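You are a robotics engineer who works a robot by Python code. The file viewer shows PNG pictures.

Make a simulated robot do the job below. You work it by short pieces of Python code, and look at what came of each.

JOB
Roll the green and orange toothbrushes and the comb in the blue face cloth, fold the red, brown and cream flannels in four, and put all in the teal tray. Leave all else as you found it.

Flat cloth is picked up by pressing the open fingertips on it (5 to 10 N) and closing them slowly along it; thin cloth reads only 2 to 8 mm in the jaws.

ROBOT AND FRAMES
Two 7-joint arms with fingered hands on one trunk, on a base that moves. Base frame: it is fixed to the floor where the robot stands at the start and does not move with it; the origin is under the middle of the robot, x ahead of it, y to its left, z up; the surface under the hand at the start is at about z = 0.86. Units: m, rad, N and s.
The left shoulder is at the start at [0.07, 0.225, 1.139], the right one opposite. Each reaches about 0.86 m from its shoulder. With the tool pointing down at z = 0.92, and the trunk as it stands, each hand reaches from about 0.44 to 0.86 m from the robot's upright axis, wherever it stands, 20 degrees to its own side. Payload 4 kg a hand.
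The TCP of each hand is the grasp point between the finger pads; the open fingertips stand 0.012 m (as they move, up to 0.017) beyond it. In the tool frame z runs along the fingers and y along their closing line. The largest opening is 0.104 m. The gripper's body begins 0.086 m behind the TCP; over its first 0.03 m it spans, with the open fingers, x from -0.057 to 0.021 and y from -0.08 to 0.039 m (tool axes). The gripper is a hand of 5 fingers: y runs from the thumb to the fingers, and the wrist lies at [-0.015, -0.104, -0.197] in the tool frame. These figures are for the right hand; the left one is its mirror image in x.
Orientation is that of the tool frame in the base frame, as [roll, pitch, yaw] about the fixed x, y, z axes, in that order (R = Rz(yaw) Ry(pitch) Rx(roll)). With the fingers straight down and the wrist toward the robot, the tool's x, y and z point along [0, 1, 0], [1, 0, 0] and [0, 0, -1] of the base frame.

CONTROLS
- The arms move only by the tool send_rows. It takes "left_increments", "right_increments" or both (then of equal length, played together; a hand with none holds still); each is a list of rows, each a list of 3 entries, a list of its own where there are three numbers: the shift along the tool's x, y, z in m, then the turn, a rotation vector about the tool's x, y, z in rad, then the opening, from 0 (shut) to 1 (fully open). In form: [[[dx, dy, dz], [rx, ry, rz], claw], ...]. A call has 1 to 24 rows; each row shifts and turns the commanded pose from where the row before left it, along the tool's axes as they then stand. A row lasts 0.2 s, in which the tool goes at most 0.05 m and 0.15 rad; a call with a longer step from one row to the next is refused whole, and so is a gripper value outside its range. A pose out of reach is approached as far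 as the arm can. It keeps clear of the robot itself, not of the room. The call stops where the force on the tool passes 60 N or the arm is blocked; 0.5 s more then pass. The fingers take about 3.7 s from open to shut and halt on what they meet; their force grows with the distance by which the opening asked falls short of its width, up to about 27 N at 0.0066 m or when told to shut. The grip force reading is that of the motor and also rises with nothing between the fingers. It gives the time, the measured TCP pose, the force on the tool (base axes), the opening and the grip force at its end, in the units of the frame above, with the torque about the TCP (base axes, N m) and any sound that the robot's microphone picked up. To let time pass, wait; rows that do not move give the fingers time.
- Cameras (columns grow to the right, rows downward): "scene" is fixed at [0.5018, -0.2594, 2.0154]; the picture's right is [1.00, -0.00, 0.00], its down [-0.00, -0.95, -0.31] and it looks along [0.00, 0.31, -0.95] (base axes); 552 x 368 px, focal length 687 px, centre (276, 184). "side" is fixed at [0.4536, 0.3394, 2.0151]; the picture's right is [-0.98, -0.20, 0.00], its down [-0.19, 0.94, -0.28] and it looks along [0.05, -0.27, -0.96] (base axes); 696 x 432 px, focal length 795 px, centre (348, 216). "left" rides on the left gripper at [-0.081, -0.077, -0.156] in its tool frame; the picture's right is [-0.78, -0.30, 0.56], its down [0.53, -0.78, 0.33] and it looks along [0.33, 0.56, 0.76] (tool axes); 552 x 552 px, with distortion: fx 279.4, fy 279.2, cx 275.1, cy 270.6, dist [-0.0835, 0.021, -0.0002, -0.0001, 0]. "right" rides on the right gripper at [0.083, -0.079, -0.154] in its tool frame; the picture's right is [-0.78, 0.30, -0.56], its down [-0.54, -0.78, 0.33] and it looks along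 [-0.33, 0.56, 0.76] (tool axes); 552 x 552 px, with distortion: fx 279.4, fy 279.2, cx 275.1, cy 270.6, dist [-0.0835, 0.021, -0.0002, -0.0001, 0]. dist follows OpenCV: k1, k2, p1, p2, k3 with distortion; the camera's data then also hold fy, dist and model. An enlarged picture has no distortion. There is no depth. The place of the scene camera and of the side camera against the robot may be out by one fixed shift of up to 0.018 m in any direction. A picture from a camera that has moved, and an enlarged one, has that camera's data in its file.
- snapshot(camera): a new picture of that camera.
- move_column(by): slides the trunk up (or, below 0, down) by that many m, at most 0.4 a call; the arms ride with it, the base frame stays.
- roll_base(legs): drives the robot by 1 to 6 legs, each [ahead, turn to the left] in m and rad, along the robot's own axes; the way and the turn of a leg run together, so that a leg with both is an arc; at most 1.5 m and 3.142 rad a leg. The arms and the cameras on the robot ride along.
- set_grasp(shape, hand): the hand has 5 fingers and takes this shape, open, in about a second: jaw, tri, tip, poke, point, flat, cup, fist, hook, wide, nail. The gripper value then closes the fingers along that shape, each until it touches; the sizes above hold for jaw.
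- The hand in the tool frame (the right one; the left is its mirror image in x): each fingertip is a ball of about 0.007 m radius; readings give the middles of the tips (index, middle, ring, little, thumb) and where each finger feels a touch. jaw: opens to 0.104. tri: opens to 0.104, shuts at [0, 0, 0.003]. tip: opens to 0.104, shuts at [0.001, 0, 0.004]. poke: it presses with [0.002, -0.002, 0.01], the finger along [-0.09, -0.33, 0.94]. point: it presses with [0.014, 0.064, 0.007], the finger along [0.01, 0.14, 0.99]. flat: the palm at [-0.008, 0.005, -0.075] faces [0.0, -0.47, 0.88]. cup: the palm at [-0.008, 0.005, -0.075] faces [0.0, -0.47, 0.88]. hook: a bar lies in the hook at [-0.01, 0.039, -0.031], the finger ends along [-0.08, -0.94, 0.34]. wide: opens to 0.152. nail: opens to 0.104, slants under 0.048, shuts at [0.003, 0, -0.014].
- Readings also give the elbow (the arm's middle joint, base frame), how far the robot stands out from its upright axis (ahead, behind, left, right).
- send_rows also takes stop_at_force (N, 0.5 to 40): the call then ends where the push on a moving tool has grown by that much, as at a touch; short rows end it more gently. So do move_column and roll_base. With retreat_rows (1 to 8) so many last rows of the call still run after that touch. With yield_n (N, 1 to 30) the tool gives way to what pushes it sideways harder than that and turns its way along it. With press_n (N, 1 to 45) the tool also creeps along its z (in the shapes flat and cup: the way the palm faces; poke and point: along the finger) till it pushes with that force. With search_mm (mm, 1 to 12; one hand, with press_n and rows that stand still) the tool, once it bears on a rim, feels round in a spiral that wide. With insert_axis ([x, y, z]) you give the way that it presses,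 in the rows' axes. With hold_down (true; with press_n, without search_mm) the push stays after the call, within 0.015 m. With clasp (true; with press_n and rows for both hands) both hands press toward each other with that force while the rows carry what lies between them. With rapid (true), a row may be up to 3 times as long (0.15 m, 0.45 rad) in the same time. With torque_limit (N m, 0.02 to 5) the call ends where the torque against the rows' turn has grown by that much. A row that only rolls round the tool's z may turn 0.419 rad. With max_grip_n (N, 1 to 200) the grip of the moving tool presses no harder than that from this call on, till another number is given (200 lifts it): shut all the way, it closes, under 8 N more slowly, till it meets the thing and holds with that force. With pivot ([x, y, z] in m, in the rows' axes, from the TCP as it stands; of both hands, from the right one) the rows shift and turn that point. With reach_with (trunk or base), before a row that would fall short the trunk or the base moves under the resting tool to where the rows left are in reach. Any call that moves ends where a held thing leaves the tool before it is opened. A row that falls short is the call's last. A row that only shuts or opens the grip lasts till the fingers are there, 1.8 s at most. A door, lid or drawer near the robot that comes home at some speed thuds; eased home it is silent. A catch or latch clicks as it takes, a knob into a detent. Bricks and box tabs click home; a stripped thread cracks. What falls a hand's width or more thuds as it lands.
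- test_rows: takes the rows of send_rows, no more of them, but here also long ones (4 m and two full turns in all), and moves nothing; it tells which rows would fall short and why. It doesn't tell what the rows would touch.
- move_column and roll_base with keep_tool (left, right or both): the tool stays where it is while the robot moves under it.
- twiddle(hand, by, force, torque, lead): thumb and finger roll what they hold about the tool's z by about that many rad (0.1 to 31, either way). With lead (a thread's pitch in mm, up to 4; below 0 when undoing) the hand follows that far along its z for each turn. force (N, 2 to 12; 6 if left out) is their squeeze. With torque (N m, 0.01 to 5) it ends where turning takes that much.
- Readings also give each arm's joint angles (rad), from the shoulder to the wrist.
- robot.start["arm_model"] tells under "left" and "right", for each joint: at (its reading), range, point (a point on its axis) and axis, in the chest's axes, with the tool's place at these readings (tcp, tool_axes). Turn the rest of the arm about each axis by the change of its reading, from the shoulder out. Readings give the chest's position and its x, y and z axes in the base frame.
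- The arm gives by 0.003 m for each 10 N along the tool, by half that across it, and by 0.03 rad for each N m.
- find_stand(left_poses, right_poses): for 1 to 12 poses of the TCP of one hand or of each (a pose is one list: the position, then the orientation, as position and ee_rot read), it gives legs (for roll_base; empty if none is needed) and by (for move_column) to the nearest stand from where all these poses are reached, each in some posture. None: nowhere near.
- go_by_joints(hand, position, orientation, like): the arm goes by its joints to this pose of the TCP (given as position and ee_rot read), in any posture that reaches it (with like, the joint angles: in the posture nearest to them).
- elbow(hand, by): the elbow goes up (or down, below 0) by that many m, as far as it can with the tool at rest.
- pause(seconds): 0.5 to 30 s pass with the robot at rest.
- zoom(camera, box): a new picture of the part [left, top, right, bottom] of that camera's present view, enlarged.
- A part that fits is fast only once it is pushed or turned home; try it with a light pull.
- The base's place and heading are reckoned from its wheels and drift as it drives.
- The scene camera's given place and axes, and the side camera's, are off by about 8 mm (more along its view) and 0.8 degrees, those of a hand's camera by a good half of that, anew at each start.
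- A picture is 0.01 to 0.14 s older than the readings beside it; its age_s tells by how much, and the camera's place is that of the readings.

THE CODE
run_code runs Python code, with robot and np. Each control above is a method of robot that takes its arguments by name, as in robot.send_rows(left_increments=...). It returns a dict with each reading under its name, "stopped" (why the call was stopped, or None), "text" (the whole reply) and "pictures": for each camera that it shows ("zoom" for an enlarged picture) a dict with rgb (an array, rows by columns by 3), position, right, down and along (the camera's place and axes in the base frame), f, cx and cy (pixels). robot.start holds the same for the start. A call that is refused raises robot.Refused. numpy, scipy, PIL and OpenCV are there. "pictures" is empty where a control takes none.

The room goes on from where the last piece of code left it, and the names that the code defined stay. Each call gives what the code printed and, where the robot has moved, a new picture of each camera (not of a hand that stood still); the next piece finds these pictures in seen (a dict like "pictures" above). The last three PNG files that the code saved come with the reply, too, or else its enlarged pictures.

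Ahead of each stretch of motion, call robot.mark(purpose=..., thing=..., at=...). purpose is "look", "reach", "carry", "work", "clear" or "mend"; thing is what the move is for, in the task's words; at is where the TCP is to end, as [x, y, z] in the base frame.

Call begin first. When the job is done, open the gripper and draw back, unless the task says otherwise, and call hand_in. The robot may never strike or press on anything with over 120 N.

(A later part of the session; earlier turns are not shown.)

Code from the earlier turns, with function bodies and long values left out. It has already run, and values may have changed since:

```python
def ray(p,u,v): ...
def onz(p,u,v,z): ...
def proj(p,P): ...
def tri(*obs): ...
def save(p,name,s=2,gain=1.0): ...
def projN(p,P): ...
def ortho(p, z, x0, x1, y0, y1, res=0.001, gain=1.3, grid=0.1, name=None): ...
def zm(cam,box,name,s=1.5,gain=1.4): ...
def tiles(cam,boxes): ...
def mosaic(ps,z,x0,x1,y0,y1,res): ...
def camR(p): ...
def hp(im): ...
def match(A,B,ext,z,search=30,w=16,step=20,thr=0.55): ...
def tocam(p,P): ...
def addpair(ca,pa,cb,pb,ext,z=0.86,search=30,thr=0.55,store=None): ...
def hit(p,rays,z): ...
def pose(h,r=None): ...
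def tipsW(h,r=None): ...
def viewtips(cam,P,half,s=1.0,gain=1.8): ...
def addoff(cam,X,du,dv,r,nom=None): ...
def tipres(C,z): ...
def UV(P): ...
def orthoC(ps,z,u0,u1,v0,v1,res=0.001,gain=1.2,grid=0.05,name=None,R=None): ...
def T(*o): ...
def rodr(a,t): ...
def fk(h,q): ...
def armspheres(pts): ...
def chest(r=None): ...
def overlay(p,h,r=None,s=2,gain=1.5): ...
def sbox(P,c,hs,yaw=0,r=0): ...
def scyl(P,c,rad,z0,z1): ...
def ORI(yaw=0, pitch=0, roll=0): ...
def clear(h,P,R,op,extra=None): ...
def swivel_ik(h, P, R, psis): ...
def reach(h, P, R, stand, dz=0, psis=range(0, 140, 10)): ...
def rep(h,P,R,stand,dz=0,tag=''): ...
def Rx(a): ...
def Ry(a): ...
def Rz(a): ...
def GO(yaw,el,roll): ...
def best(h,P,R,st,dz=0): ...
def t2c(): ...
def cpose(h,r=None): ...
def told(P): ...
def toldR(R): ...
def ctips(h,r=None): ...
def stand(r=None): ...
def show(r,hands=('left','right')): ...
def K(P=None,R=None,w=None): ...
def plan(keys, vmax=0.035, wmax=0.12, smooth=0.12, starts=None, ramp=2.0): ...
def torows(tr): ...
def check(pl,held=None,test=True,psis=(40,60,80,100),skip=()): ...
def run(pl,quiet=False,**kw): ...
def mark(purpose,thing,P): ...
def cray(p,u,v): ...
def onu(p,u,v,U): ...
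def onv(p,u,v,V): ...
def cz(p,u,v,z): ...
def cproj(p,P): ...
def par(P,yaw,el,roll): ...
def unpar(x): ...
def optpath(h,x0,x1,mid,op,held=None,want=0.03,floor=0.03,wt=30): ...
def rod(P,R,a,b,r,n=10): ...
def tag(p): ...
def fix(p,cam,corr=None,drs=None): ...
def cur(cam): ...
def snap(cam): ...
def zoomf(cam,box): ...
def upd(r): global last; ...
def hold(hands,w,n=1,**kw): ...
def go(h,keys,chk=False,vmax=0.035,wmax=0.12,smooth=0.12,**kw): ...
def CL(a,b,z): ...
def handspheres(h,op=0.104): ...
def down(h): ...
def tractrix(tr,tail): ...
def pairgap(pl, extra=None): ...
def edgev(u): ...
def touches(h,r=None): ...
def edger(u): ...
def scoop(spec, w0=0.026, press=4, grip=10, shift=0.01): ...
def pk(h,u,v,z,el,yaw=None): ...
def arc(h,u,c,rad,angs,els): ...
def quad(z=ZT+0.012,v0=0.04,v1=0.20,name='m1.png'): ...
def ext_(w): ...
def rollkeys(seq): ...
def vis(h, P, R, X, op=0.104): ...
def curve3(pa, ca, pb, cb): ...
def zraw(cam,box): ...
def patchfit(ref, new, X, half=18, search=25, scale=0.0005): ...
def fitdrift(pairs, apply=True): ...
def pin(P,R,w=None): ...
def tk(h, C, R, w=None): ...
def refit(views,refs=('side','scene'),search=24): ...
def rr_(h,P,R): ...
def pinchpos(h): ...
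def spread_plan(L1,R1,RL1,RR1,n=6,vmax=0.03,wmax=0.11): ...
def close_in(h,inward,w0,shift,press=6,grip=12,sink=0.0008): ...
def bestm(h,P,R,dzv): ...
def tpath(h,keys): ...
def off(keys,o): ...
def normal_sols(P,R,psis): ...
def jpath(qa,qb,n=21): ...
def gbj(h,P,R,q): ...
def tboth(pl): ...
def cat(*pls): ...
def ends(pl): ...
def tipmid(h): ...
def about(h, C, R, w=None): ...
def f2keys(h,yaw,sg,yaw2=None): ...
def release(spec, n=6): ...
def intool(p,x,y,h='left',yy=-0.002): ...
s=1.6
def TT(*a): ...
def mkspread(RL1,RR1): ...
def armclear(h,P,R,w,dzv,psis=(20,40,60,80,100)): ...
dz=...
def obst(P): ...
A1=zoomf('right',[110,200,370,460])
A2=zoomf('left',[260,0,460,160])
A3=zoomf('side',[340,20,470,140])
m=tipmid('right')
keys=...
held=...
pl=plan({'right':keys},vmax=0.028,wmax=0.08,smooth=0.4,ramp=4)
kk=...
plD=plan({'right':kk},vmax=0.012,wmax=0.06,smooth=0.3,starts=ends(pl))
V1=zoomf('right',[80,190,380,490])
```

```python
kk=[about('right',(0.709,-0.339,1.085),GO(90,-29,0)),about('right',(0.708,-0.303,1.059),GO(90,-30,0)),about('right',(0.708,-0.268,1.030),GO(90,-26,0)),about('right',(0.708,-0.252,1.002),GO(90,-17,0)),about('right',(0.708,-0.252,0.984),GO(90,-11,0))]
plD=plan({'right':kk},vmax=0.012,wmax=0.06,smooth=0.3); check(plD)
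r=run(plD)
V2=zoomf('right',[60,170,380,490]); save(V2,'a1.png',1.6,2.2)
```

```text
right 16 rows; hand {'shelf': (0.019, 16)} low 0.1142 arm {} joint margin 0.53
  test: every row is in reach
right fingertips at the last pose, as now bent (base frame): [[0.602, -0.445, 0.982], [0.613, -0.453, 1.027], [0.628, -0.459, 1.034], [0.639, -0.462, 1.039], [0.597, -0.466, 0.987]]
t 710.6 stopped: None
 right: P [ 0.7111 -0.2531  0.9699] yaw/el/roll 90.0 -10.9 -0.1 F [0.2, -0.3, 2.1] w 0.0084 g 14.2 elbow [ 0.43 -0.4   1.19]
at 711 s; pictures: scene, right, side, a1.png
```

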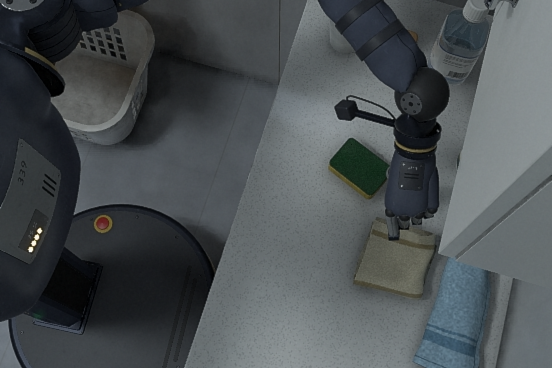

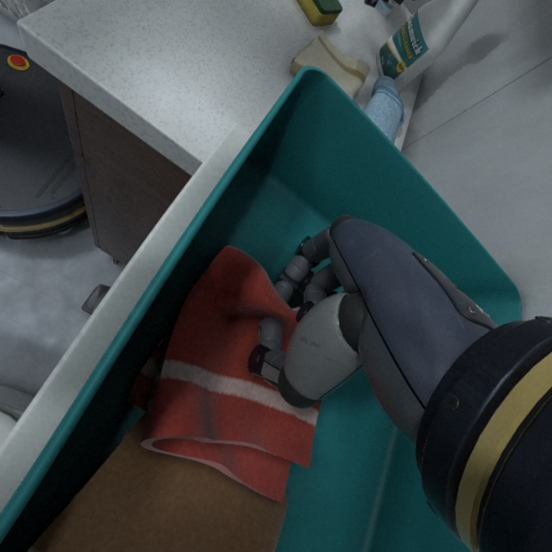

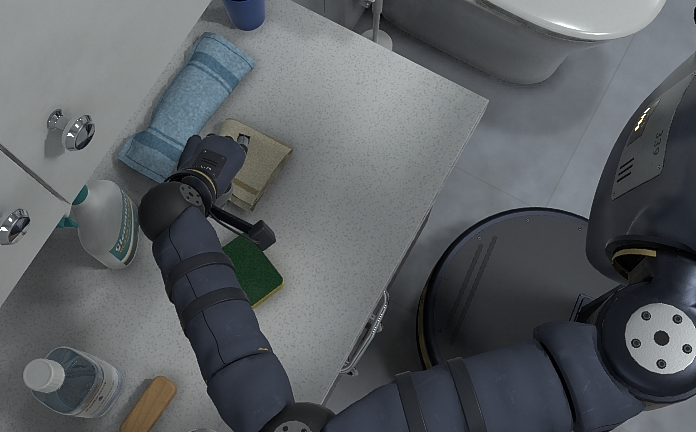

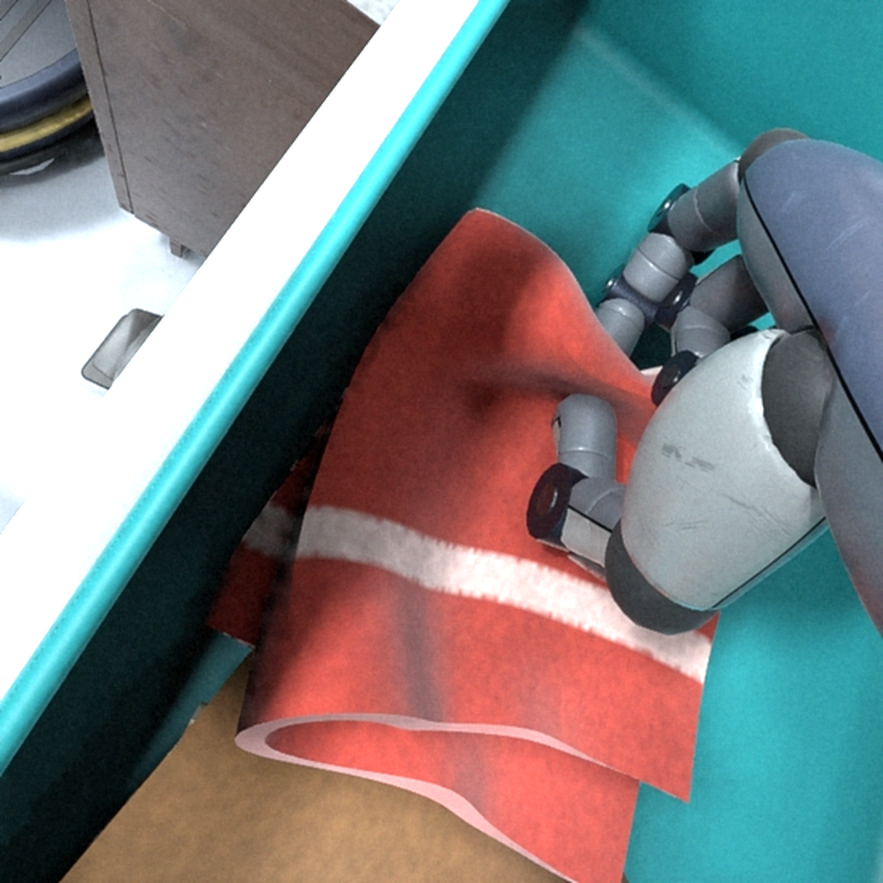

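```python
P,R=cpose('right')
pl=release({'right':(np.array([0,1.0,0]),0.044,0.002)}); e=ends(pl); PR=pl['right'][-1][0]
pl2=plan({'right':[K(PR+[0,0.006,0.02],GO(90,-9,0),0.044),K(PR+[0,0.012,0.115],GO(89,-2,0),0.04)]},vmax=0.018,wmax=0.06,starts=e)
full=cat(pl,pl2); check(full)
mark('clear','red flannel',pl2['right'][-1][0])
r=run(full)
V3=zoomf('right',[30,250,300,520]); save(V3,'a1.png',1.6,2.2)
```

```text
right 17 rows; hand {'shelf': (0.013, 3), 't_left': (0.009, 12)} low 0.1086 arm {} joint margin 0.56
  test: every row is in reach
right fingertips at the last pose, as now bent (base frame): [[0.612, -0.415, 1.097], [0.621, -0.431, 1.141], [0.635, -0.437, 1.148], [0.646, -0.442, 1.153], [0.607, -0.437, 1.099]]
t 714.4 stopped: None
 right: P [ 0.7112 -0.2211  1.0829] yaw/el/roll 89.1 -2.4 0.4 F [-0.5, -0.7, -0.4] w 0.0407 g 0.1 elbow [ 0.43 -0.4   1.22]
at 714 s; pictures: scene, right, side, a1.png
```

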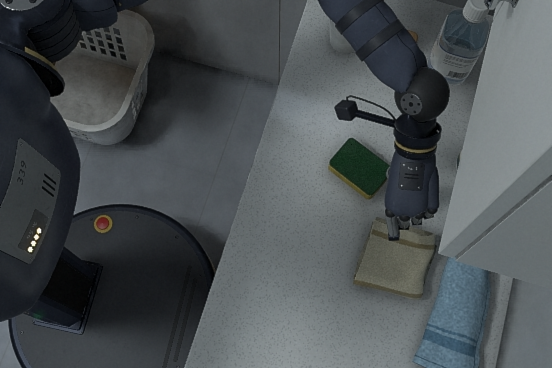

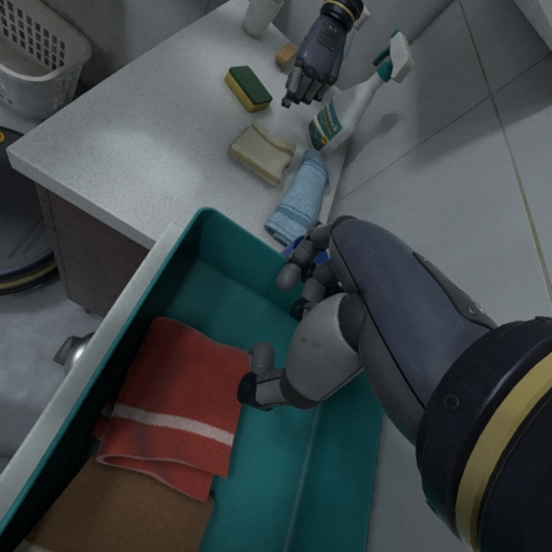

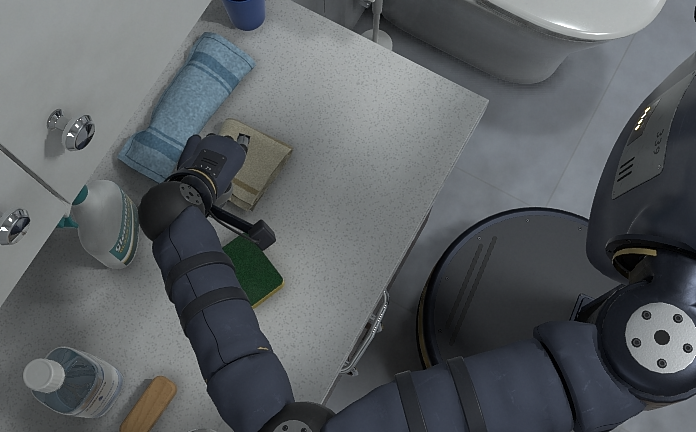

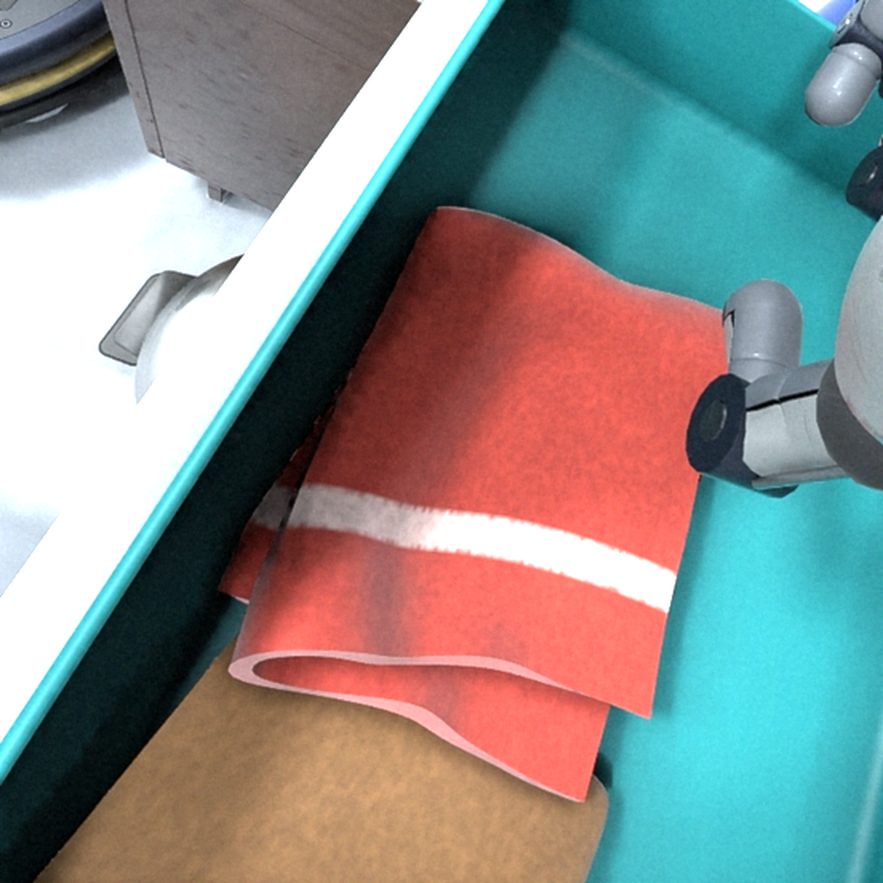

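```python
for nm,a in [('top far corner',((V2,690,800),(V3,650,718))),('tube tip',((V2,236,742),(V3,229,670))),('bottom near',((V2,207,625),(V3,220,590))),('stripe far',((V2,703,665),(V3,672,592)))]: print(nm,TT(*a))
for nm,q,z in [('inner far',(585,800),0.99),('spine near',(437,208),0.978),('spine mid',(620,280),0.978),('spine far',(722,308),0.978)]: print(nm,cz(V3,q[0]/s,q[1]/s,z).round(3))
W1=zoomf('scene',[335,205,455,325]); save(W1,'a1.png',1.6,1.5)
W2=zoomf('right',[215,110,315,210]); save(W2,'a2.png',1.6,1.5)
W3=zoomf('side',[205,105,305,215]); save(W3,'a3.png',1.6,1.5)
```

```text
top far corner (array([ 0.7714, -0.3259,  0.9909]), [0.001, 0.001])
tube tip (array([ 0.6635, -0.3345,  1.0201]), [0.0007, 0.0007])
bottom near (array([ 0.6565, -0.3278,  0.9874]), [0.0002, 0.0002])
stripe far (array([ 0.7683, -0.2979,  0.9849]), [0.0001, 0.0001])
inner far [ 0.761 -0.347  0.99 ]
spine near [ 0.655 -0.227  0.978]
spine mid [ 0.716 -0.222  0.978]
spine far [ 0.754 -0.215  0.978]
at 714 s; pictures: a1.png, a2.png, a3.png
```

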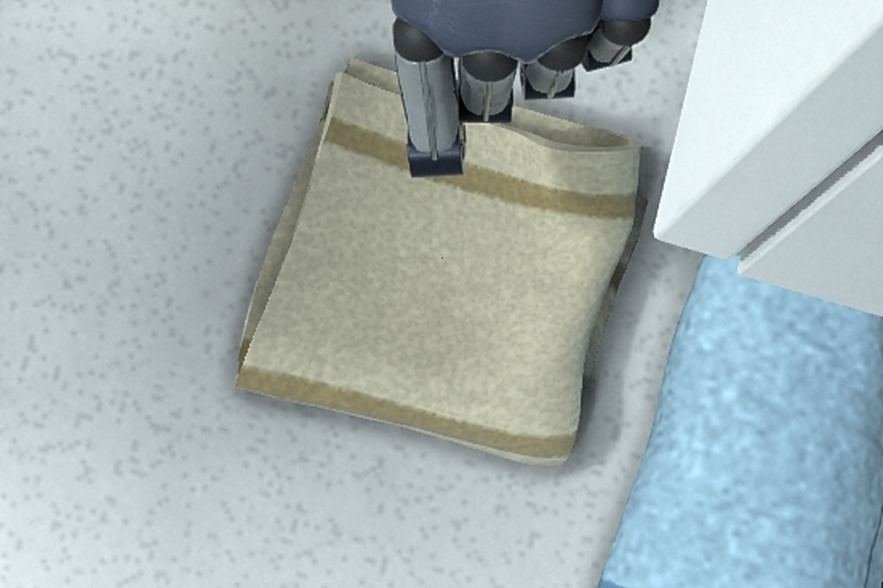

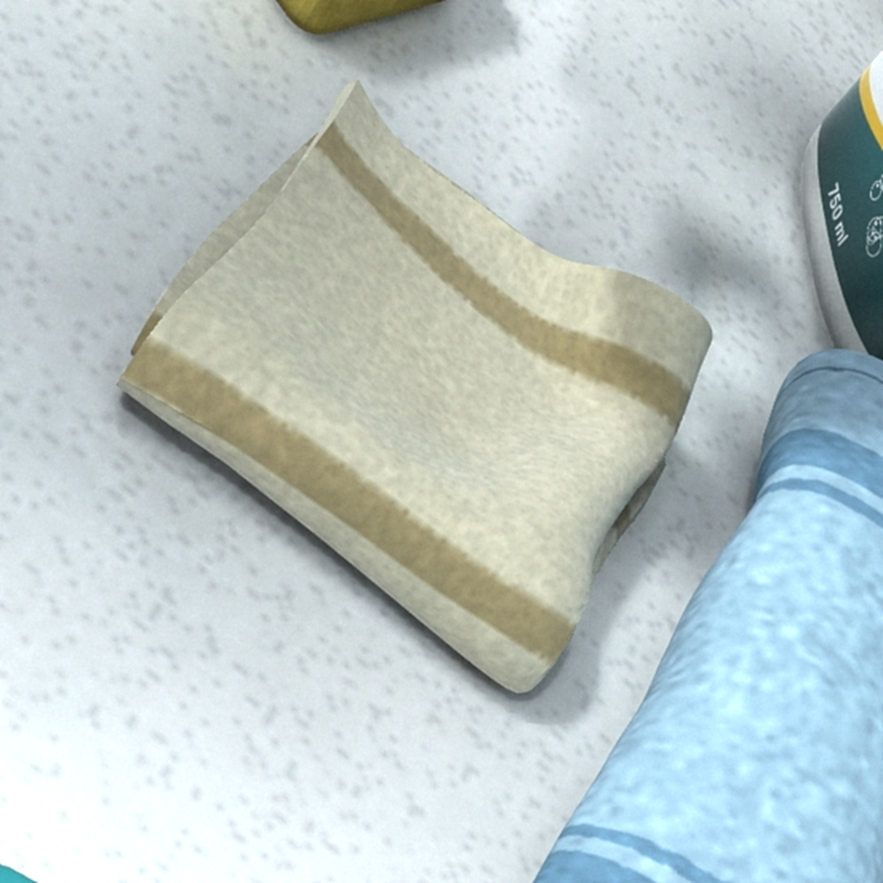

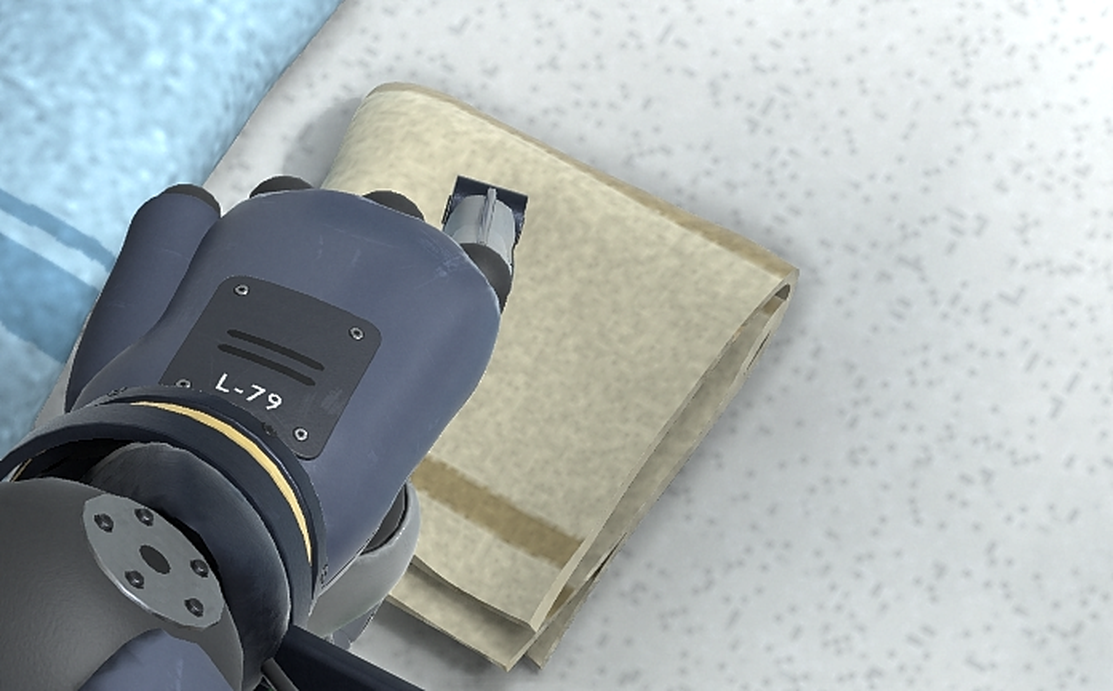

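```python
for q in [(237,387),(400,430),(555,464)]: print('scene',cz(W1,q[0]/s,q[1]/s,0.869).round(4))
print('stripe near',TT((W1,240,378),(W2,133,368),(W3,790,272)),'spine far',TT((W1,560,463),(W2,525,690)))
for q in [(200,450),(330,545),(470,662)]: print('right sil',cz(W2,q[0]/s,q[1]/s,0.863).round(4))
for q in [(500,125),(640,195),(760,250)]: print('side sil',cz(W3,q[0]/s,q[1]/s,0.874).round(4))
for yaw in (93,85):
    print(armclear('right',(0.682,0.139,0.858),GO(yaw,11,0),0.04,dz))
print(armclear('right',(0.682,0.139,0.858),GO(93,11,-8),0.04,dz))
```

```text
scene [0.6255 0.1213 0.869 ]
scene [0.6816 0.1232 0.869 ]
scene [0.734  0.1273 0.869 ]
stripe near (array([0.624 , 0.123 , 0.8765]), [0.0012, 0.0018, 0.0007]) spine far (array([0.7341, 0.1284, 0.8681]), [0.0016, 0.0016])
right sil [0.643  0.1301 0.863 ]
right sil [0.6779 0.1319 0.863 ]
right sil [0.719 0.13  0.863]
side sil [0.7064 0.1242 0.874 ]
side sil [0.6672 0.1231 0.874 ]
side sil [0.6345 0.1211 0.874 ]
({}, [(20, 0.32, {}), (40, 0.42, {}), (60, 0.49, {'t_near': 0.031, 't_left': 0.031}), (80, 0.52, {'t_near': 0.027, 't_left': 0.027}), (100, 0.35, {'t_near': 0.032, 't_left': 0.032})])
({}, [(20, 0.36, {}), (40, 0.47, {}), (60, 0.55, {'t_near': 0.031, 't_left': 0.031}), (80, 0.59, {'t_near': 0.025, 't_left': 0.025}), (100, 0.46, {'t_near': 0.03, 't_left': 0.03})])
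({}, [(20, 0.37, {}), (40, 0.49, {}), (60, 0.57, {'t_near': 0.033, 't_left': 0.033}), (80, 0.61, {'t_near': 0.026, 't_left': 0.026}), (100, 0.47, {'t_near': 0.03, 't_left': 0.03})])
at 714 s; pictures: none, as the robot has not moved
```

```python
Rc_=GO(93,9.5,0); nc=np.array([0.052,-0.9986,0]); Cc_=np.array([0.680,0.1228,0.873])-nc*0.0148
kr=[tk('right',(0.695,-0.12,1.115),GO(90,0,0),0.04),tk('right',(0.683,0.05,1.045),GO(92,5,0),0.04),tk('right',Cc_+[0,-0.004,0.075],Rc_,0.04),tk('right',Cc_+[0,0,0.03],Rc_,0.04)]
kl=[K((0.62,0.27,0.995),GO(-77,0,4)),K((0.54,0.345,1.045),GO(-72,0,0)),K((0.505,0.375,1.06),GO(-70,0,0)),K((0.50,0.38,1.06),GO(-70,0,0))]
pl=plan({'right':kr,'left':kl},vmax=0.04,smooth=0.4); check(pl); pairgap(pl); t=tboth(pl)
if t[0].startswith('every'):
    mark('reach','cream flannel',tk('right',Cc_,Rc_)[0])
    r=run(pl); print(ctips('right')[[0,4]])
    A1=zoomf('right',[150,200,370,420]); save(A1,'a1.png',1.6,1.5)
```

```text
right 14 rows; hand {} low 0.0312 arm {} joint margin 0.55
left 14 rows; hand {} low 0.1055 arm {} joint margin 0.63
  test: every row is in reach
left fingertips at the last pose, as now bent (base frame): [[0.593, 0.183, 1.074], [0.602, 0.215, 1.107], [0.618, 0.218, 1.116], [0.63, 0.22, 1.122], [0.59, 0.238, 1.075]]
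right fingertips at the last pose, as now bent (base frame): [[0.699, -0.049, 0.909], [0.7, -0.087, 0.936], [0.715, -0.095, 0.944], [0.726, -0.1, 0.95], [0.686, -0.102, 0.9]]
hand gap 0.213 at row 9
t 717.5 stopped: None
 right: P [0.6829 0.1415 0.8899] yaw/el/roll 92.9 9.8 -0.1 F [0.0, -1.0, 0.5] w 0.0407 g 0.2 elbow [ 0.47 -0.19  1.11]
 left: P [0.5003 0.3804 1.0605] yaw/el/roll -70.2 0.3 0.2 F [0.9, -1.5, -1.0] w 0.0407 g 0.1 elbow [0.18 0.58 1.28]
[[0.6794 0.1658 0.9084]
 [0.6839 0.1107 0.8993]]
at 718 s; pictures: scene, right, left, side, a1.png
```

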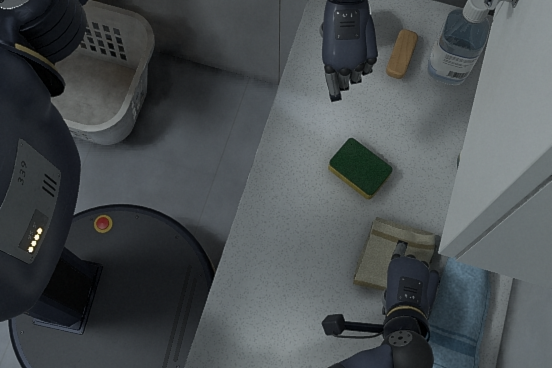

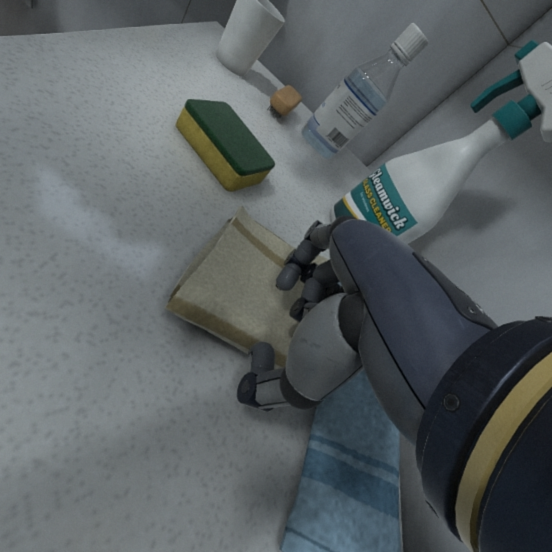

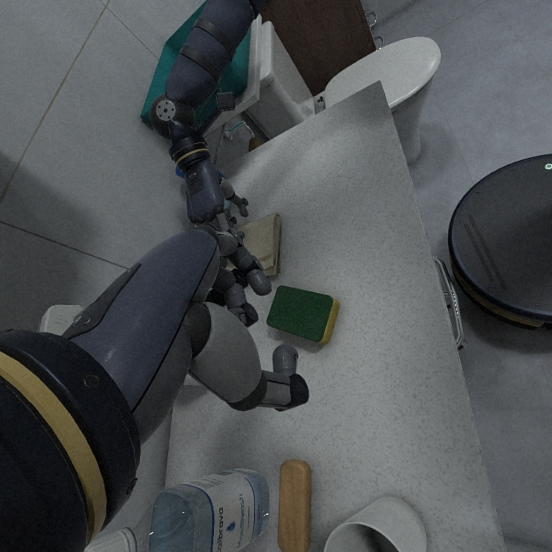

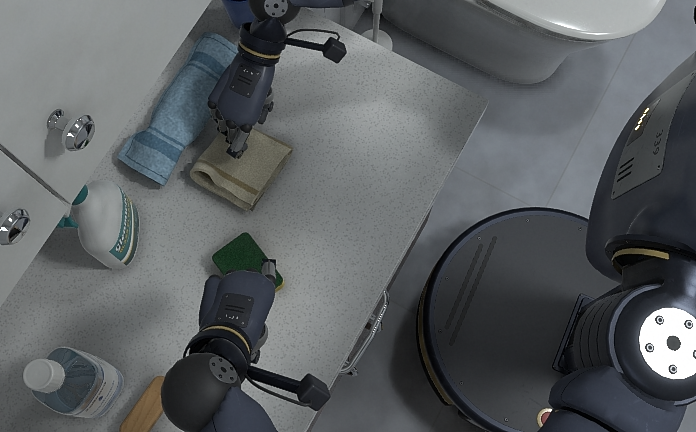

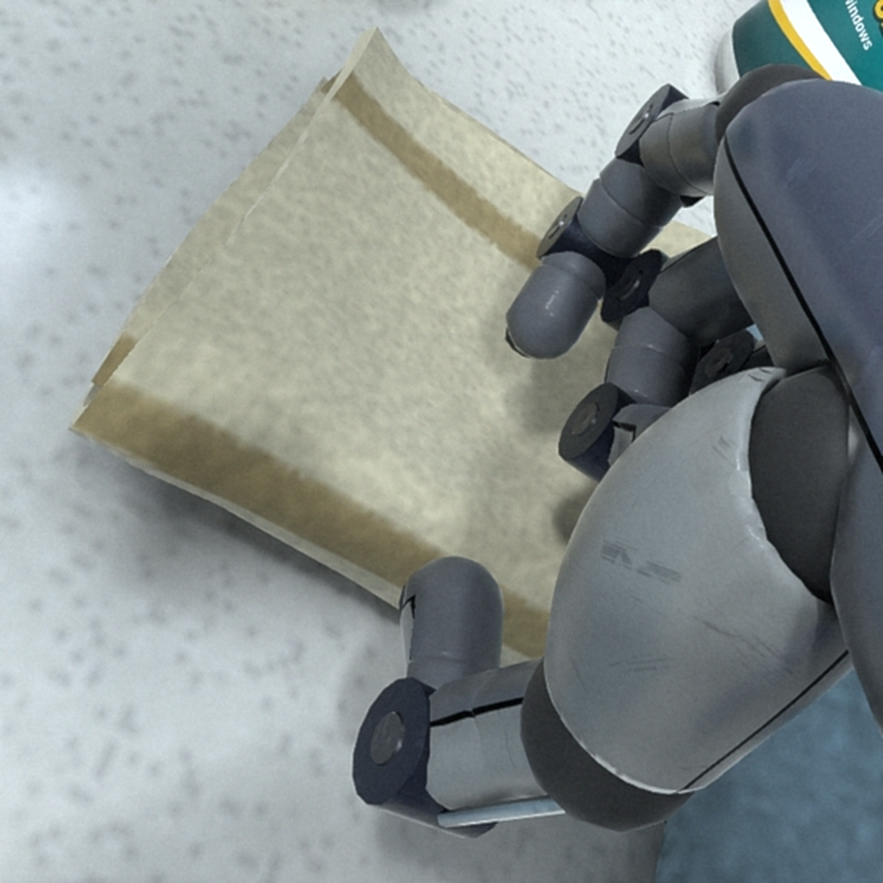

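```python
print(cz(A1,380/s,598/s,0.866).round(4),cz(A1,380/s,598/s,0.87).round(4))
pl=plan({'right':[tk('right',Cc_+[0,-0.0005,-0.006],Rc_,0.04)]},vmax=0.006)
r=run(pl,stop_at_force=8)
r=hold('right',0.04,4,press_n=8,hold_down=True)
touches('right'); print(ctips('right')[[0,4]])
A0=zoomf('right',[150,200,370,420]); save(A0,'a0.png',1.6,1.5)
tp=ctips('right')
if tp[4][2]<0.8705:
    r=close_in('right',-nc,0.04,0.012,press=8,grip=14,sink=0.0012)
    print(ctips('right')[[0,4]])
    A1=zoomf('right',[150,200,370,420]); save(A1,'a1.png',1.6,1.5)
    A3=zoomf('side',[195,105,305,215]); save(A3,'a3.png',1.6,1.5)
```

```text
[0.6868 0.1261 0.866 ] [0.685  0.1238 0.87  ]
t 719.6 stopped: None
 right: P [0.6813 0.1408 0.8575] yaw/el/roll 92.8 10.2 -0.2 F [1.5, -0.6, 5.9] w 0.041 g 0.0 elbow [ 0.46 -0.18  1.1 ]
  right_touch [None, None, None, None, [-0.0029, -0.0308, -0.0074]]
t 720.7 stopped: None
 right: P [0.6813 0.1408 0.8574] yaw/el/roll 92.7 10.3 -0.3 F [1.6, -1.1, 7.8] w 0.0407 g 0.1 elbow [ 0.46 -0.18  1.1 ]
  right_touch [None, None, None, None, [-0.0013, -0.0304, -0.0072]]
    right T [0.6841 0.1097 0.8591]
[[0.6787 0.1647 0.876 ]
 [0.6813 0.11   0.8672]]
t 723.3 stopped: None
 right: P [0.6808 0.1531 0.8583] yaw/el/roll 92.7 10.0 -0.0 F [0.5, -1.3, 8.8] w 0.0114 g 14.5 elbow [ 0.46 -0.17  1.1 ]
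[[0.6781 0.1614 0.8748]
 [0.6781 0.139  0.8737]]
at 723 s; pictures: scene, right, side, a0.png, a1.png, a3.png
```

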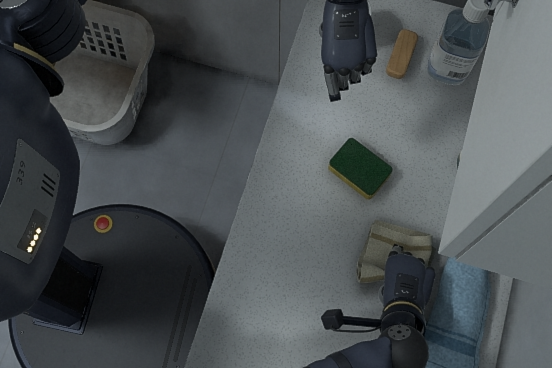

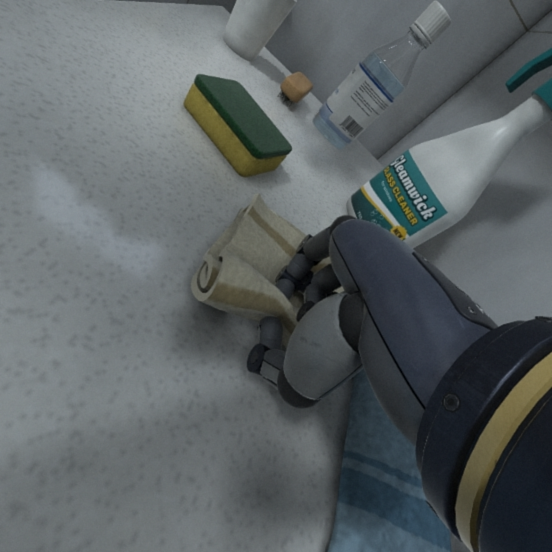

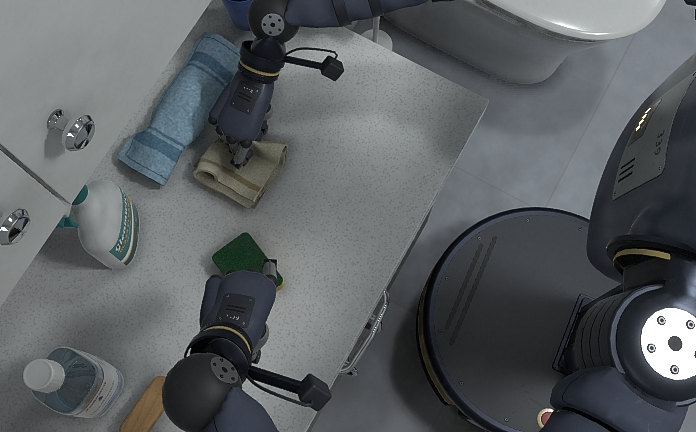

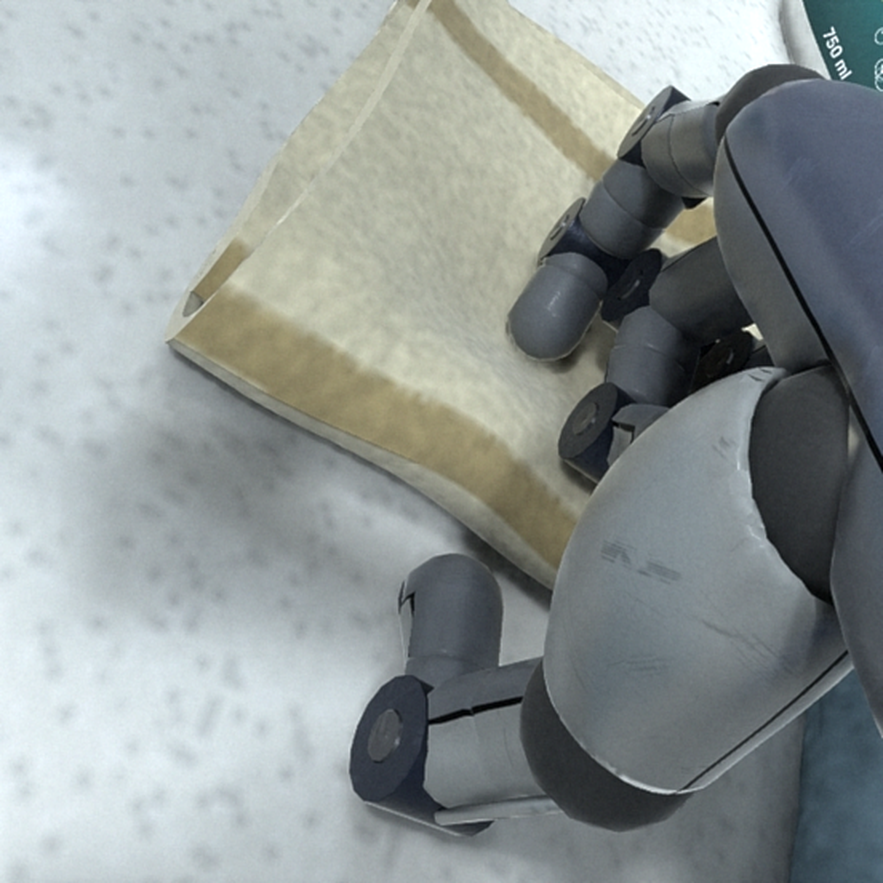

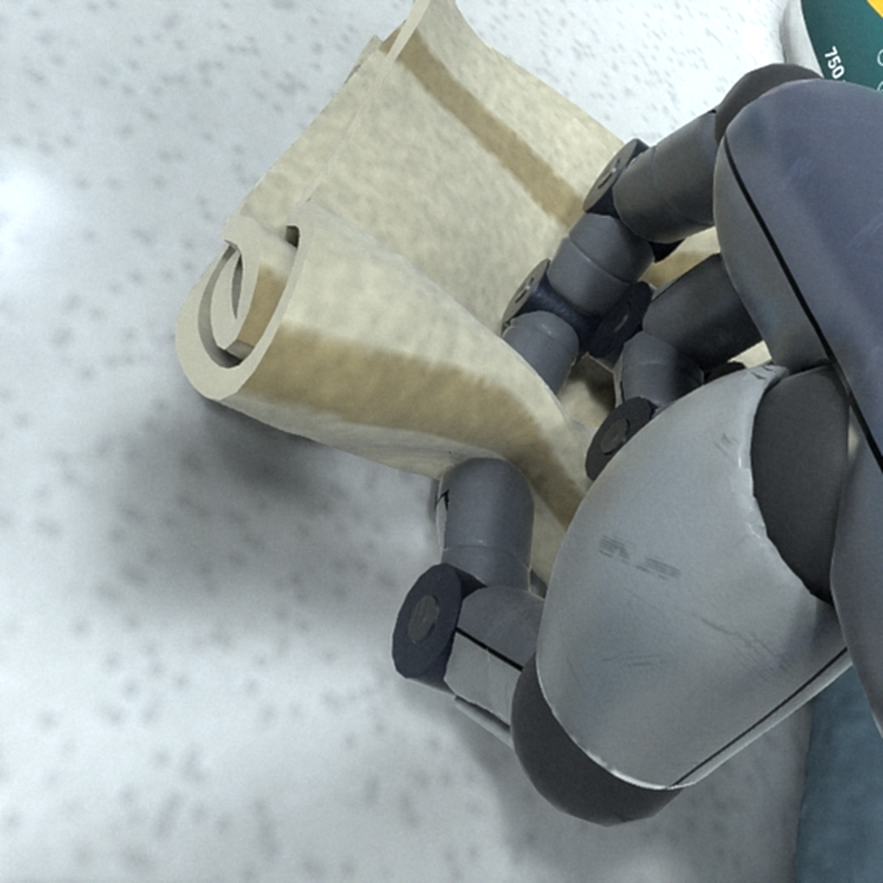

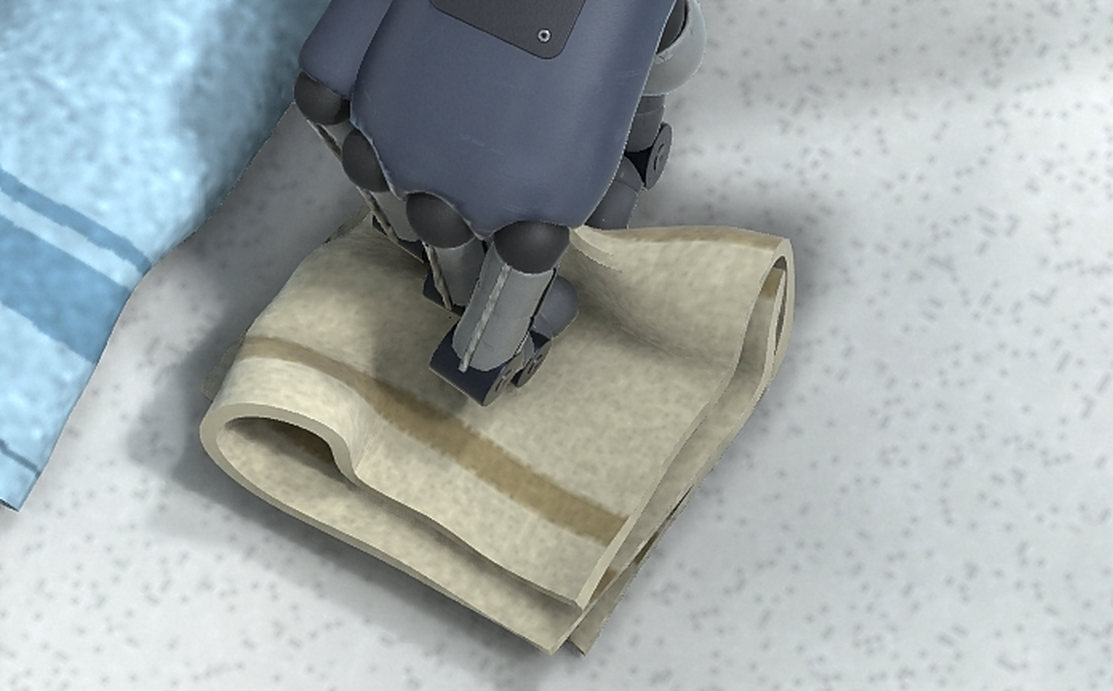

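```python
m0=tipmid('right')
mark('carry','cream flannel',(0.712,-0.30,1.0))
keys=[about('right',m0+[0,0.002,0.02],Rc_),about('right',m0+[0,0.014,0.06],GO(93,15,0)),about('right',m0+[-0.002,0.016,0.11],GO(92,18,0)),about('right',m0+[-0.004,-0.015,0.165],GO(91,18,0))]
pl=plan({'right':keys},vmax=0.014,wmax=0.06,smooth=0.3); check(pl); r=run(pl)
A1=zoomf('right',[110,170,370,430]); save(A1,'a1.png',1.6,1.5)
A2=zoomf('left',[150,90,300,240]); save(A2,'a2.png',1.6,1.8)
A3=zoomf('side',[170,70,290,190]); save(A3,'a3.png',1.6,1.5)
```

```text
right 15 rows; hand {'vanity': (0.024, 0)} low 0.0038 arm {} joint margin 0.47
  test: every row is in reach
right fingertips at the last pose, as now bent (base frame): [[0.687, -0.066, 1.036], [0.691, -0.094, 1.074], [0.705, -0.103, 1.08], [0.716, -0.109, 1.083], [0.681, -0.087, 1.031]]
t 726.6 stopped: None
 right: P [0.6764 0.1401 1.0186] yaw/el/roll 91.2 17.6 -0.0 F [0.0, -0.3, 0.0] w 0.008 g 14.1 elbow [ 0.48 -0.24  1.14]
at 727 s; pictures: scene, right, side, a1.png, a2.png, a3.png
```

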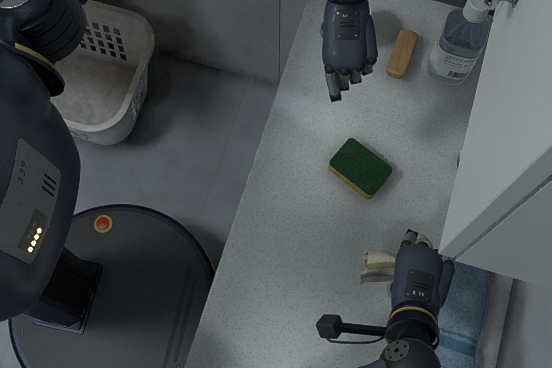

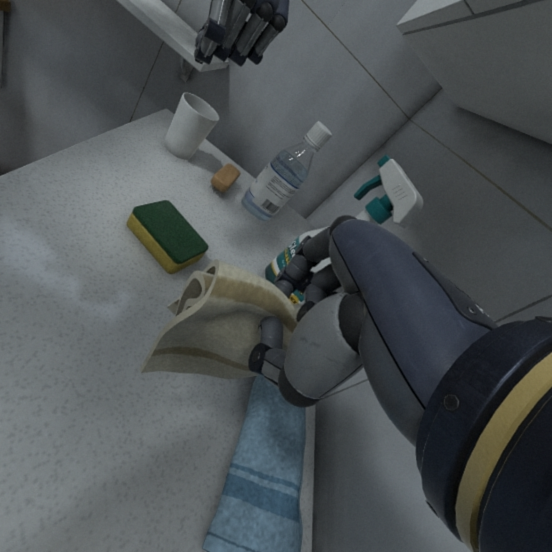

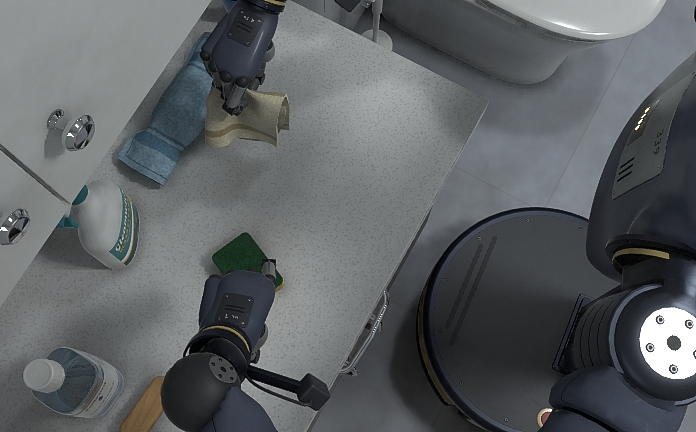

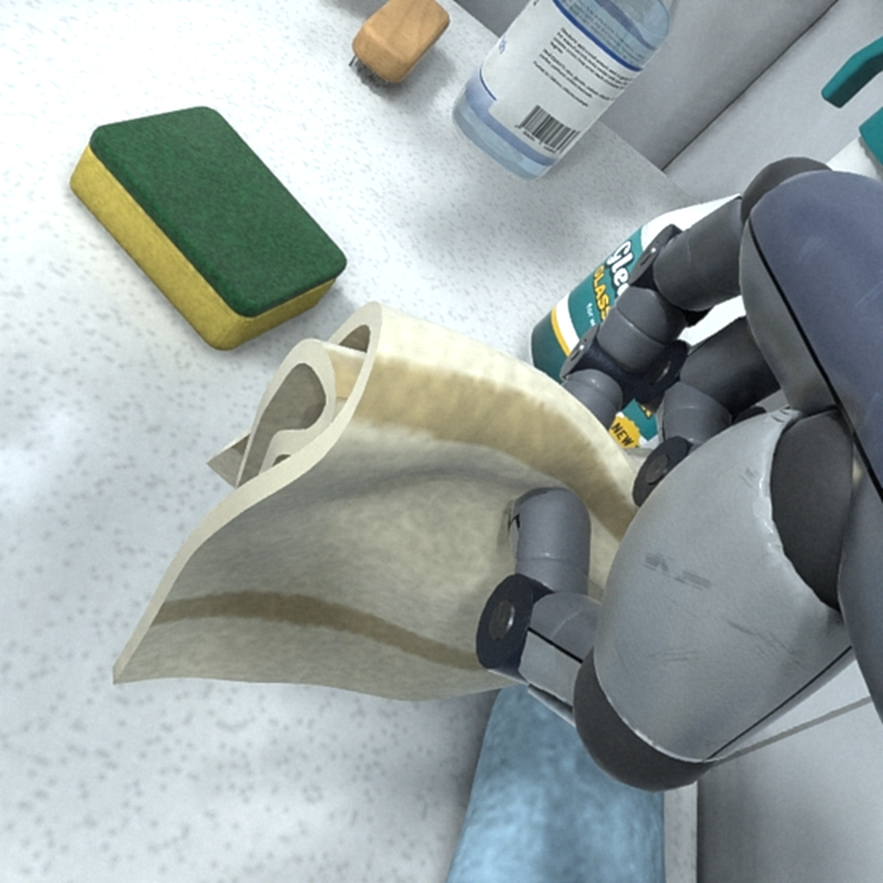

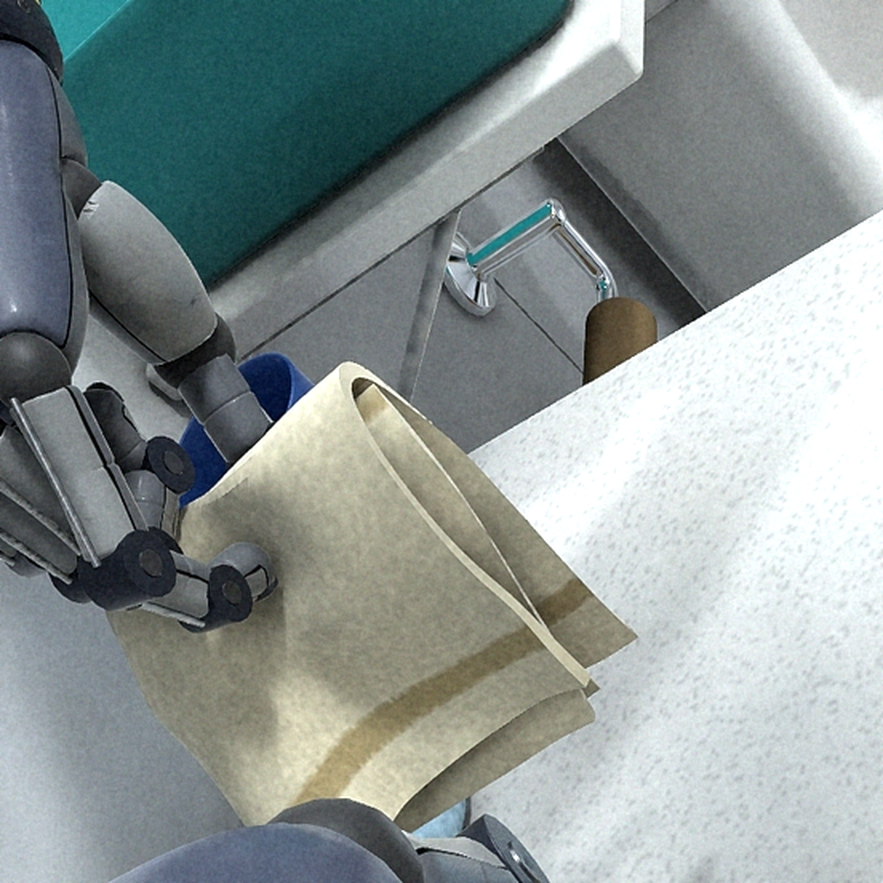

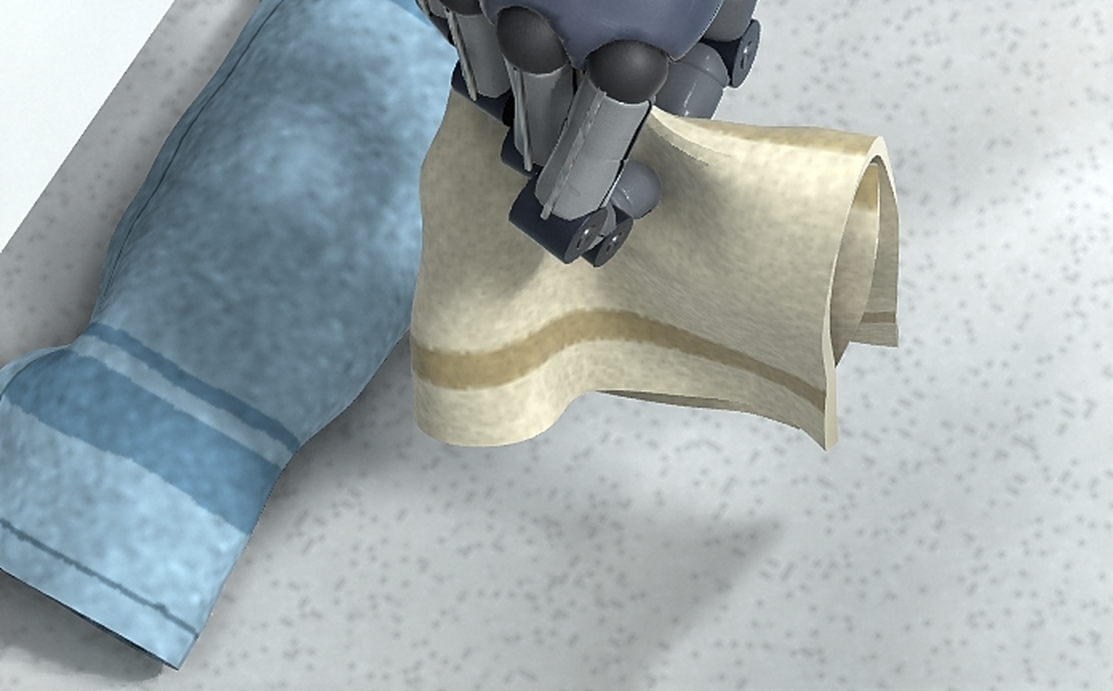

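```python
m=tipmid('right'); print(m)
for nm,a in [('bottom near',((A3,898,347),(A2,637,636),(A1,115,683))),('top near',((A3,826,449),(A2,590,685),(A1,208,463))),('spine near',((A3,878,138),(A2,350,363),(A1,372,303)))]:
    X,e=TT(*a); print(nm,X,(X-m).round(3),e)
for q in [(280,682),(420,700),(510,686)]:
    print('bottom edge',(cz(A1,q[0]/s,q[1]/s,m[2]-0.098)-m).round(3))
print('top tube',(cz(A3,470/s,445/s,m[2]-0.07)-m).round(3),(cz(A3,412/s,370/s,m[2]-0.06)-m).round(3))
```

```text
[0.674  0.1354 1.033 ]
bottom near [0.6314 0.1137 0.924 ] [-0.043 -0.022 -0.109] [0.0014, 0.0009, 0.0009]
top near [0.6228 0.1559 0.9558] [-0.051  0.021 -0.077] [0.0012, 0.0006, 0.0011]
spine near [0.6223 0.1193 1.0551] [-0.052 -0.016  0.022] [0.0047, 0.0044, 0.0031]
bottom edge [-0.009 -0.011 -0.098]
bottom edge [ 0.03   0.002 -0.098]
bottom edge [ 0.057  0.019 -0.098]
top tube [ 0.024  0.065 -0.07 ] [ 0.043  0.058 -0.06 ]
at 727 s; pictures: none, as the robot has not moved
```

```python
keys=[about('right',(0.68,0.03,1.14),GO(90,18,0)),about('right',(0.695,-0.095,1.205),GO(89,16,0)),about('right',(0.708,-0.205,1.19),GO(88,16,0)),about('right',(0.709,-0.232,1.125),GO(88,20,0))]
P,R=cpose('right')
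pts=np.array([[-0.043,-0.022,-0.105],[0,-0.008,-0.095],[0.05,0.019,-0.095],[-0.048,0.021,-0.075],[0.03,0.058,-0.068]])+m
held={'right':np.c_[(pts-P)@R,np.full(len(pts),0.008)]}
pl=plan({'right':keys},vmax=0.028,wmax=0.08,smooth=0.4,ramp=4); check(pl,held=held)
kk=[about('right',(0.709,-0.234,1.102),GO(88,26,0)),about('right',(0.708,-0.270,1.077),GO(88,29,0)),about('right',(0.708,-0.300,1.05),GO(88,25,0)),about('right',(0.708,-0.312,1.027),GO(89,17,0)),about('right',(0.708,-0.311,1.013),GO(90,11,0))]
plD=plan({'right':kk},vmax=0.012,wmax=0.06,smooth=0.3,starts=ends(pl)); check(plD,test=False)
print(tpath('right',keys+kk))
```

```text
right 21 rows; hand {'t_near': (0.014, 20), 't_left': (0.015, 19)} low 0.0595 arm {} joint margin 0.48
  test: every row is in reach
right fingertips at the last pose, as now bent (base frame): [[0.61, -0.427, 1.128], [0.612, -0.457, 1.166], [0.625, -0.467, 1.171], [0.636, -0.473, 1.175], [0.604, -0.447, 1.122]]
right 16 rows; hand {} low 0.1432 arm {} joint margin 0.38
(15, 'every row is in reach')
at 727 s; pictures: scene, side
```

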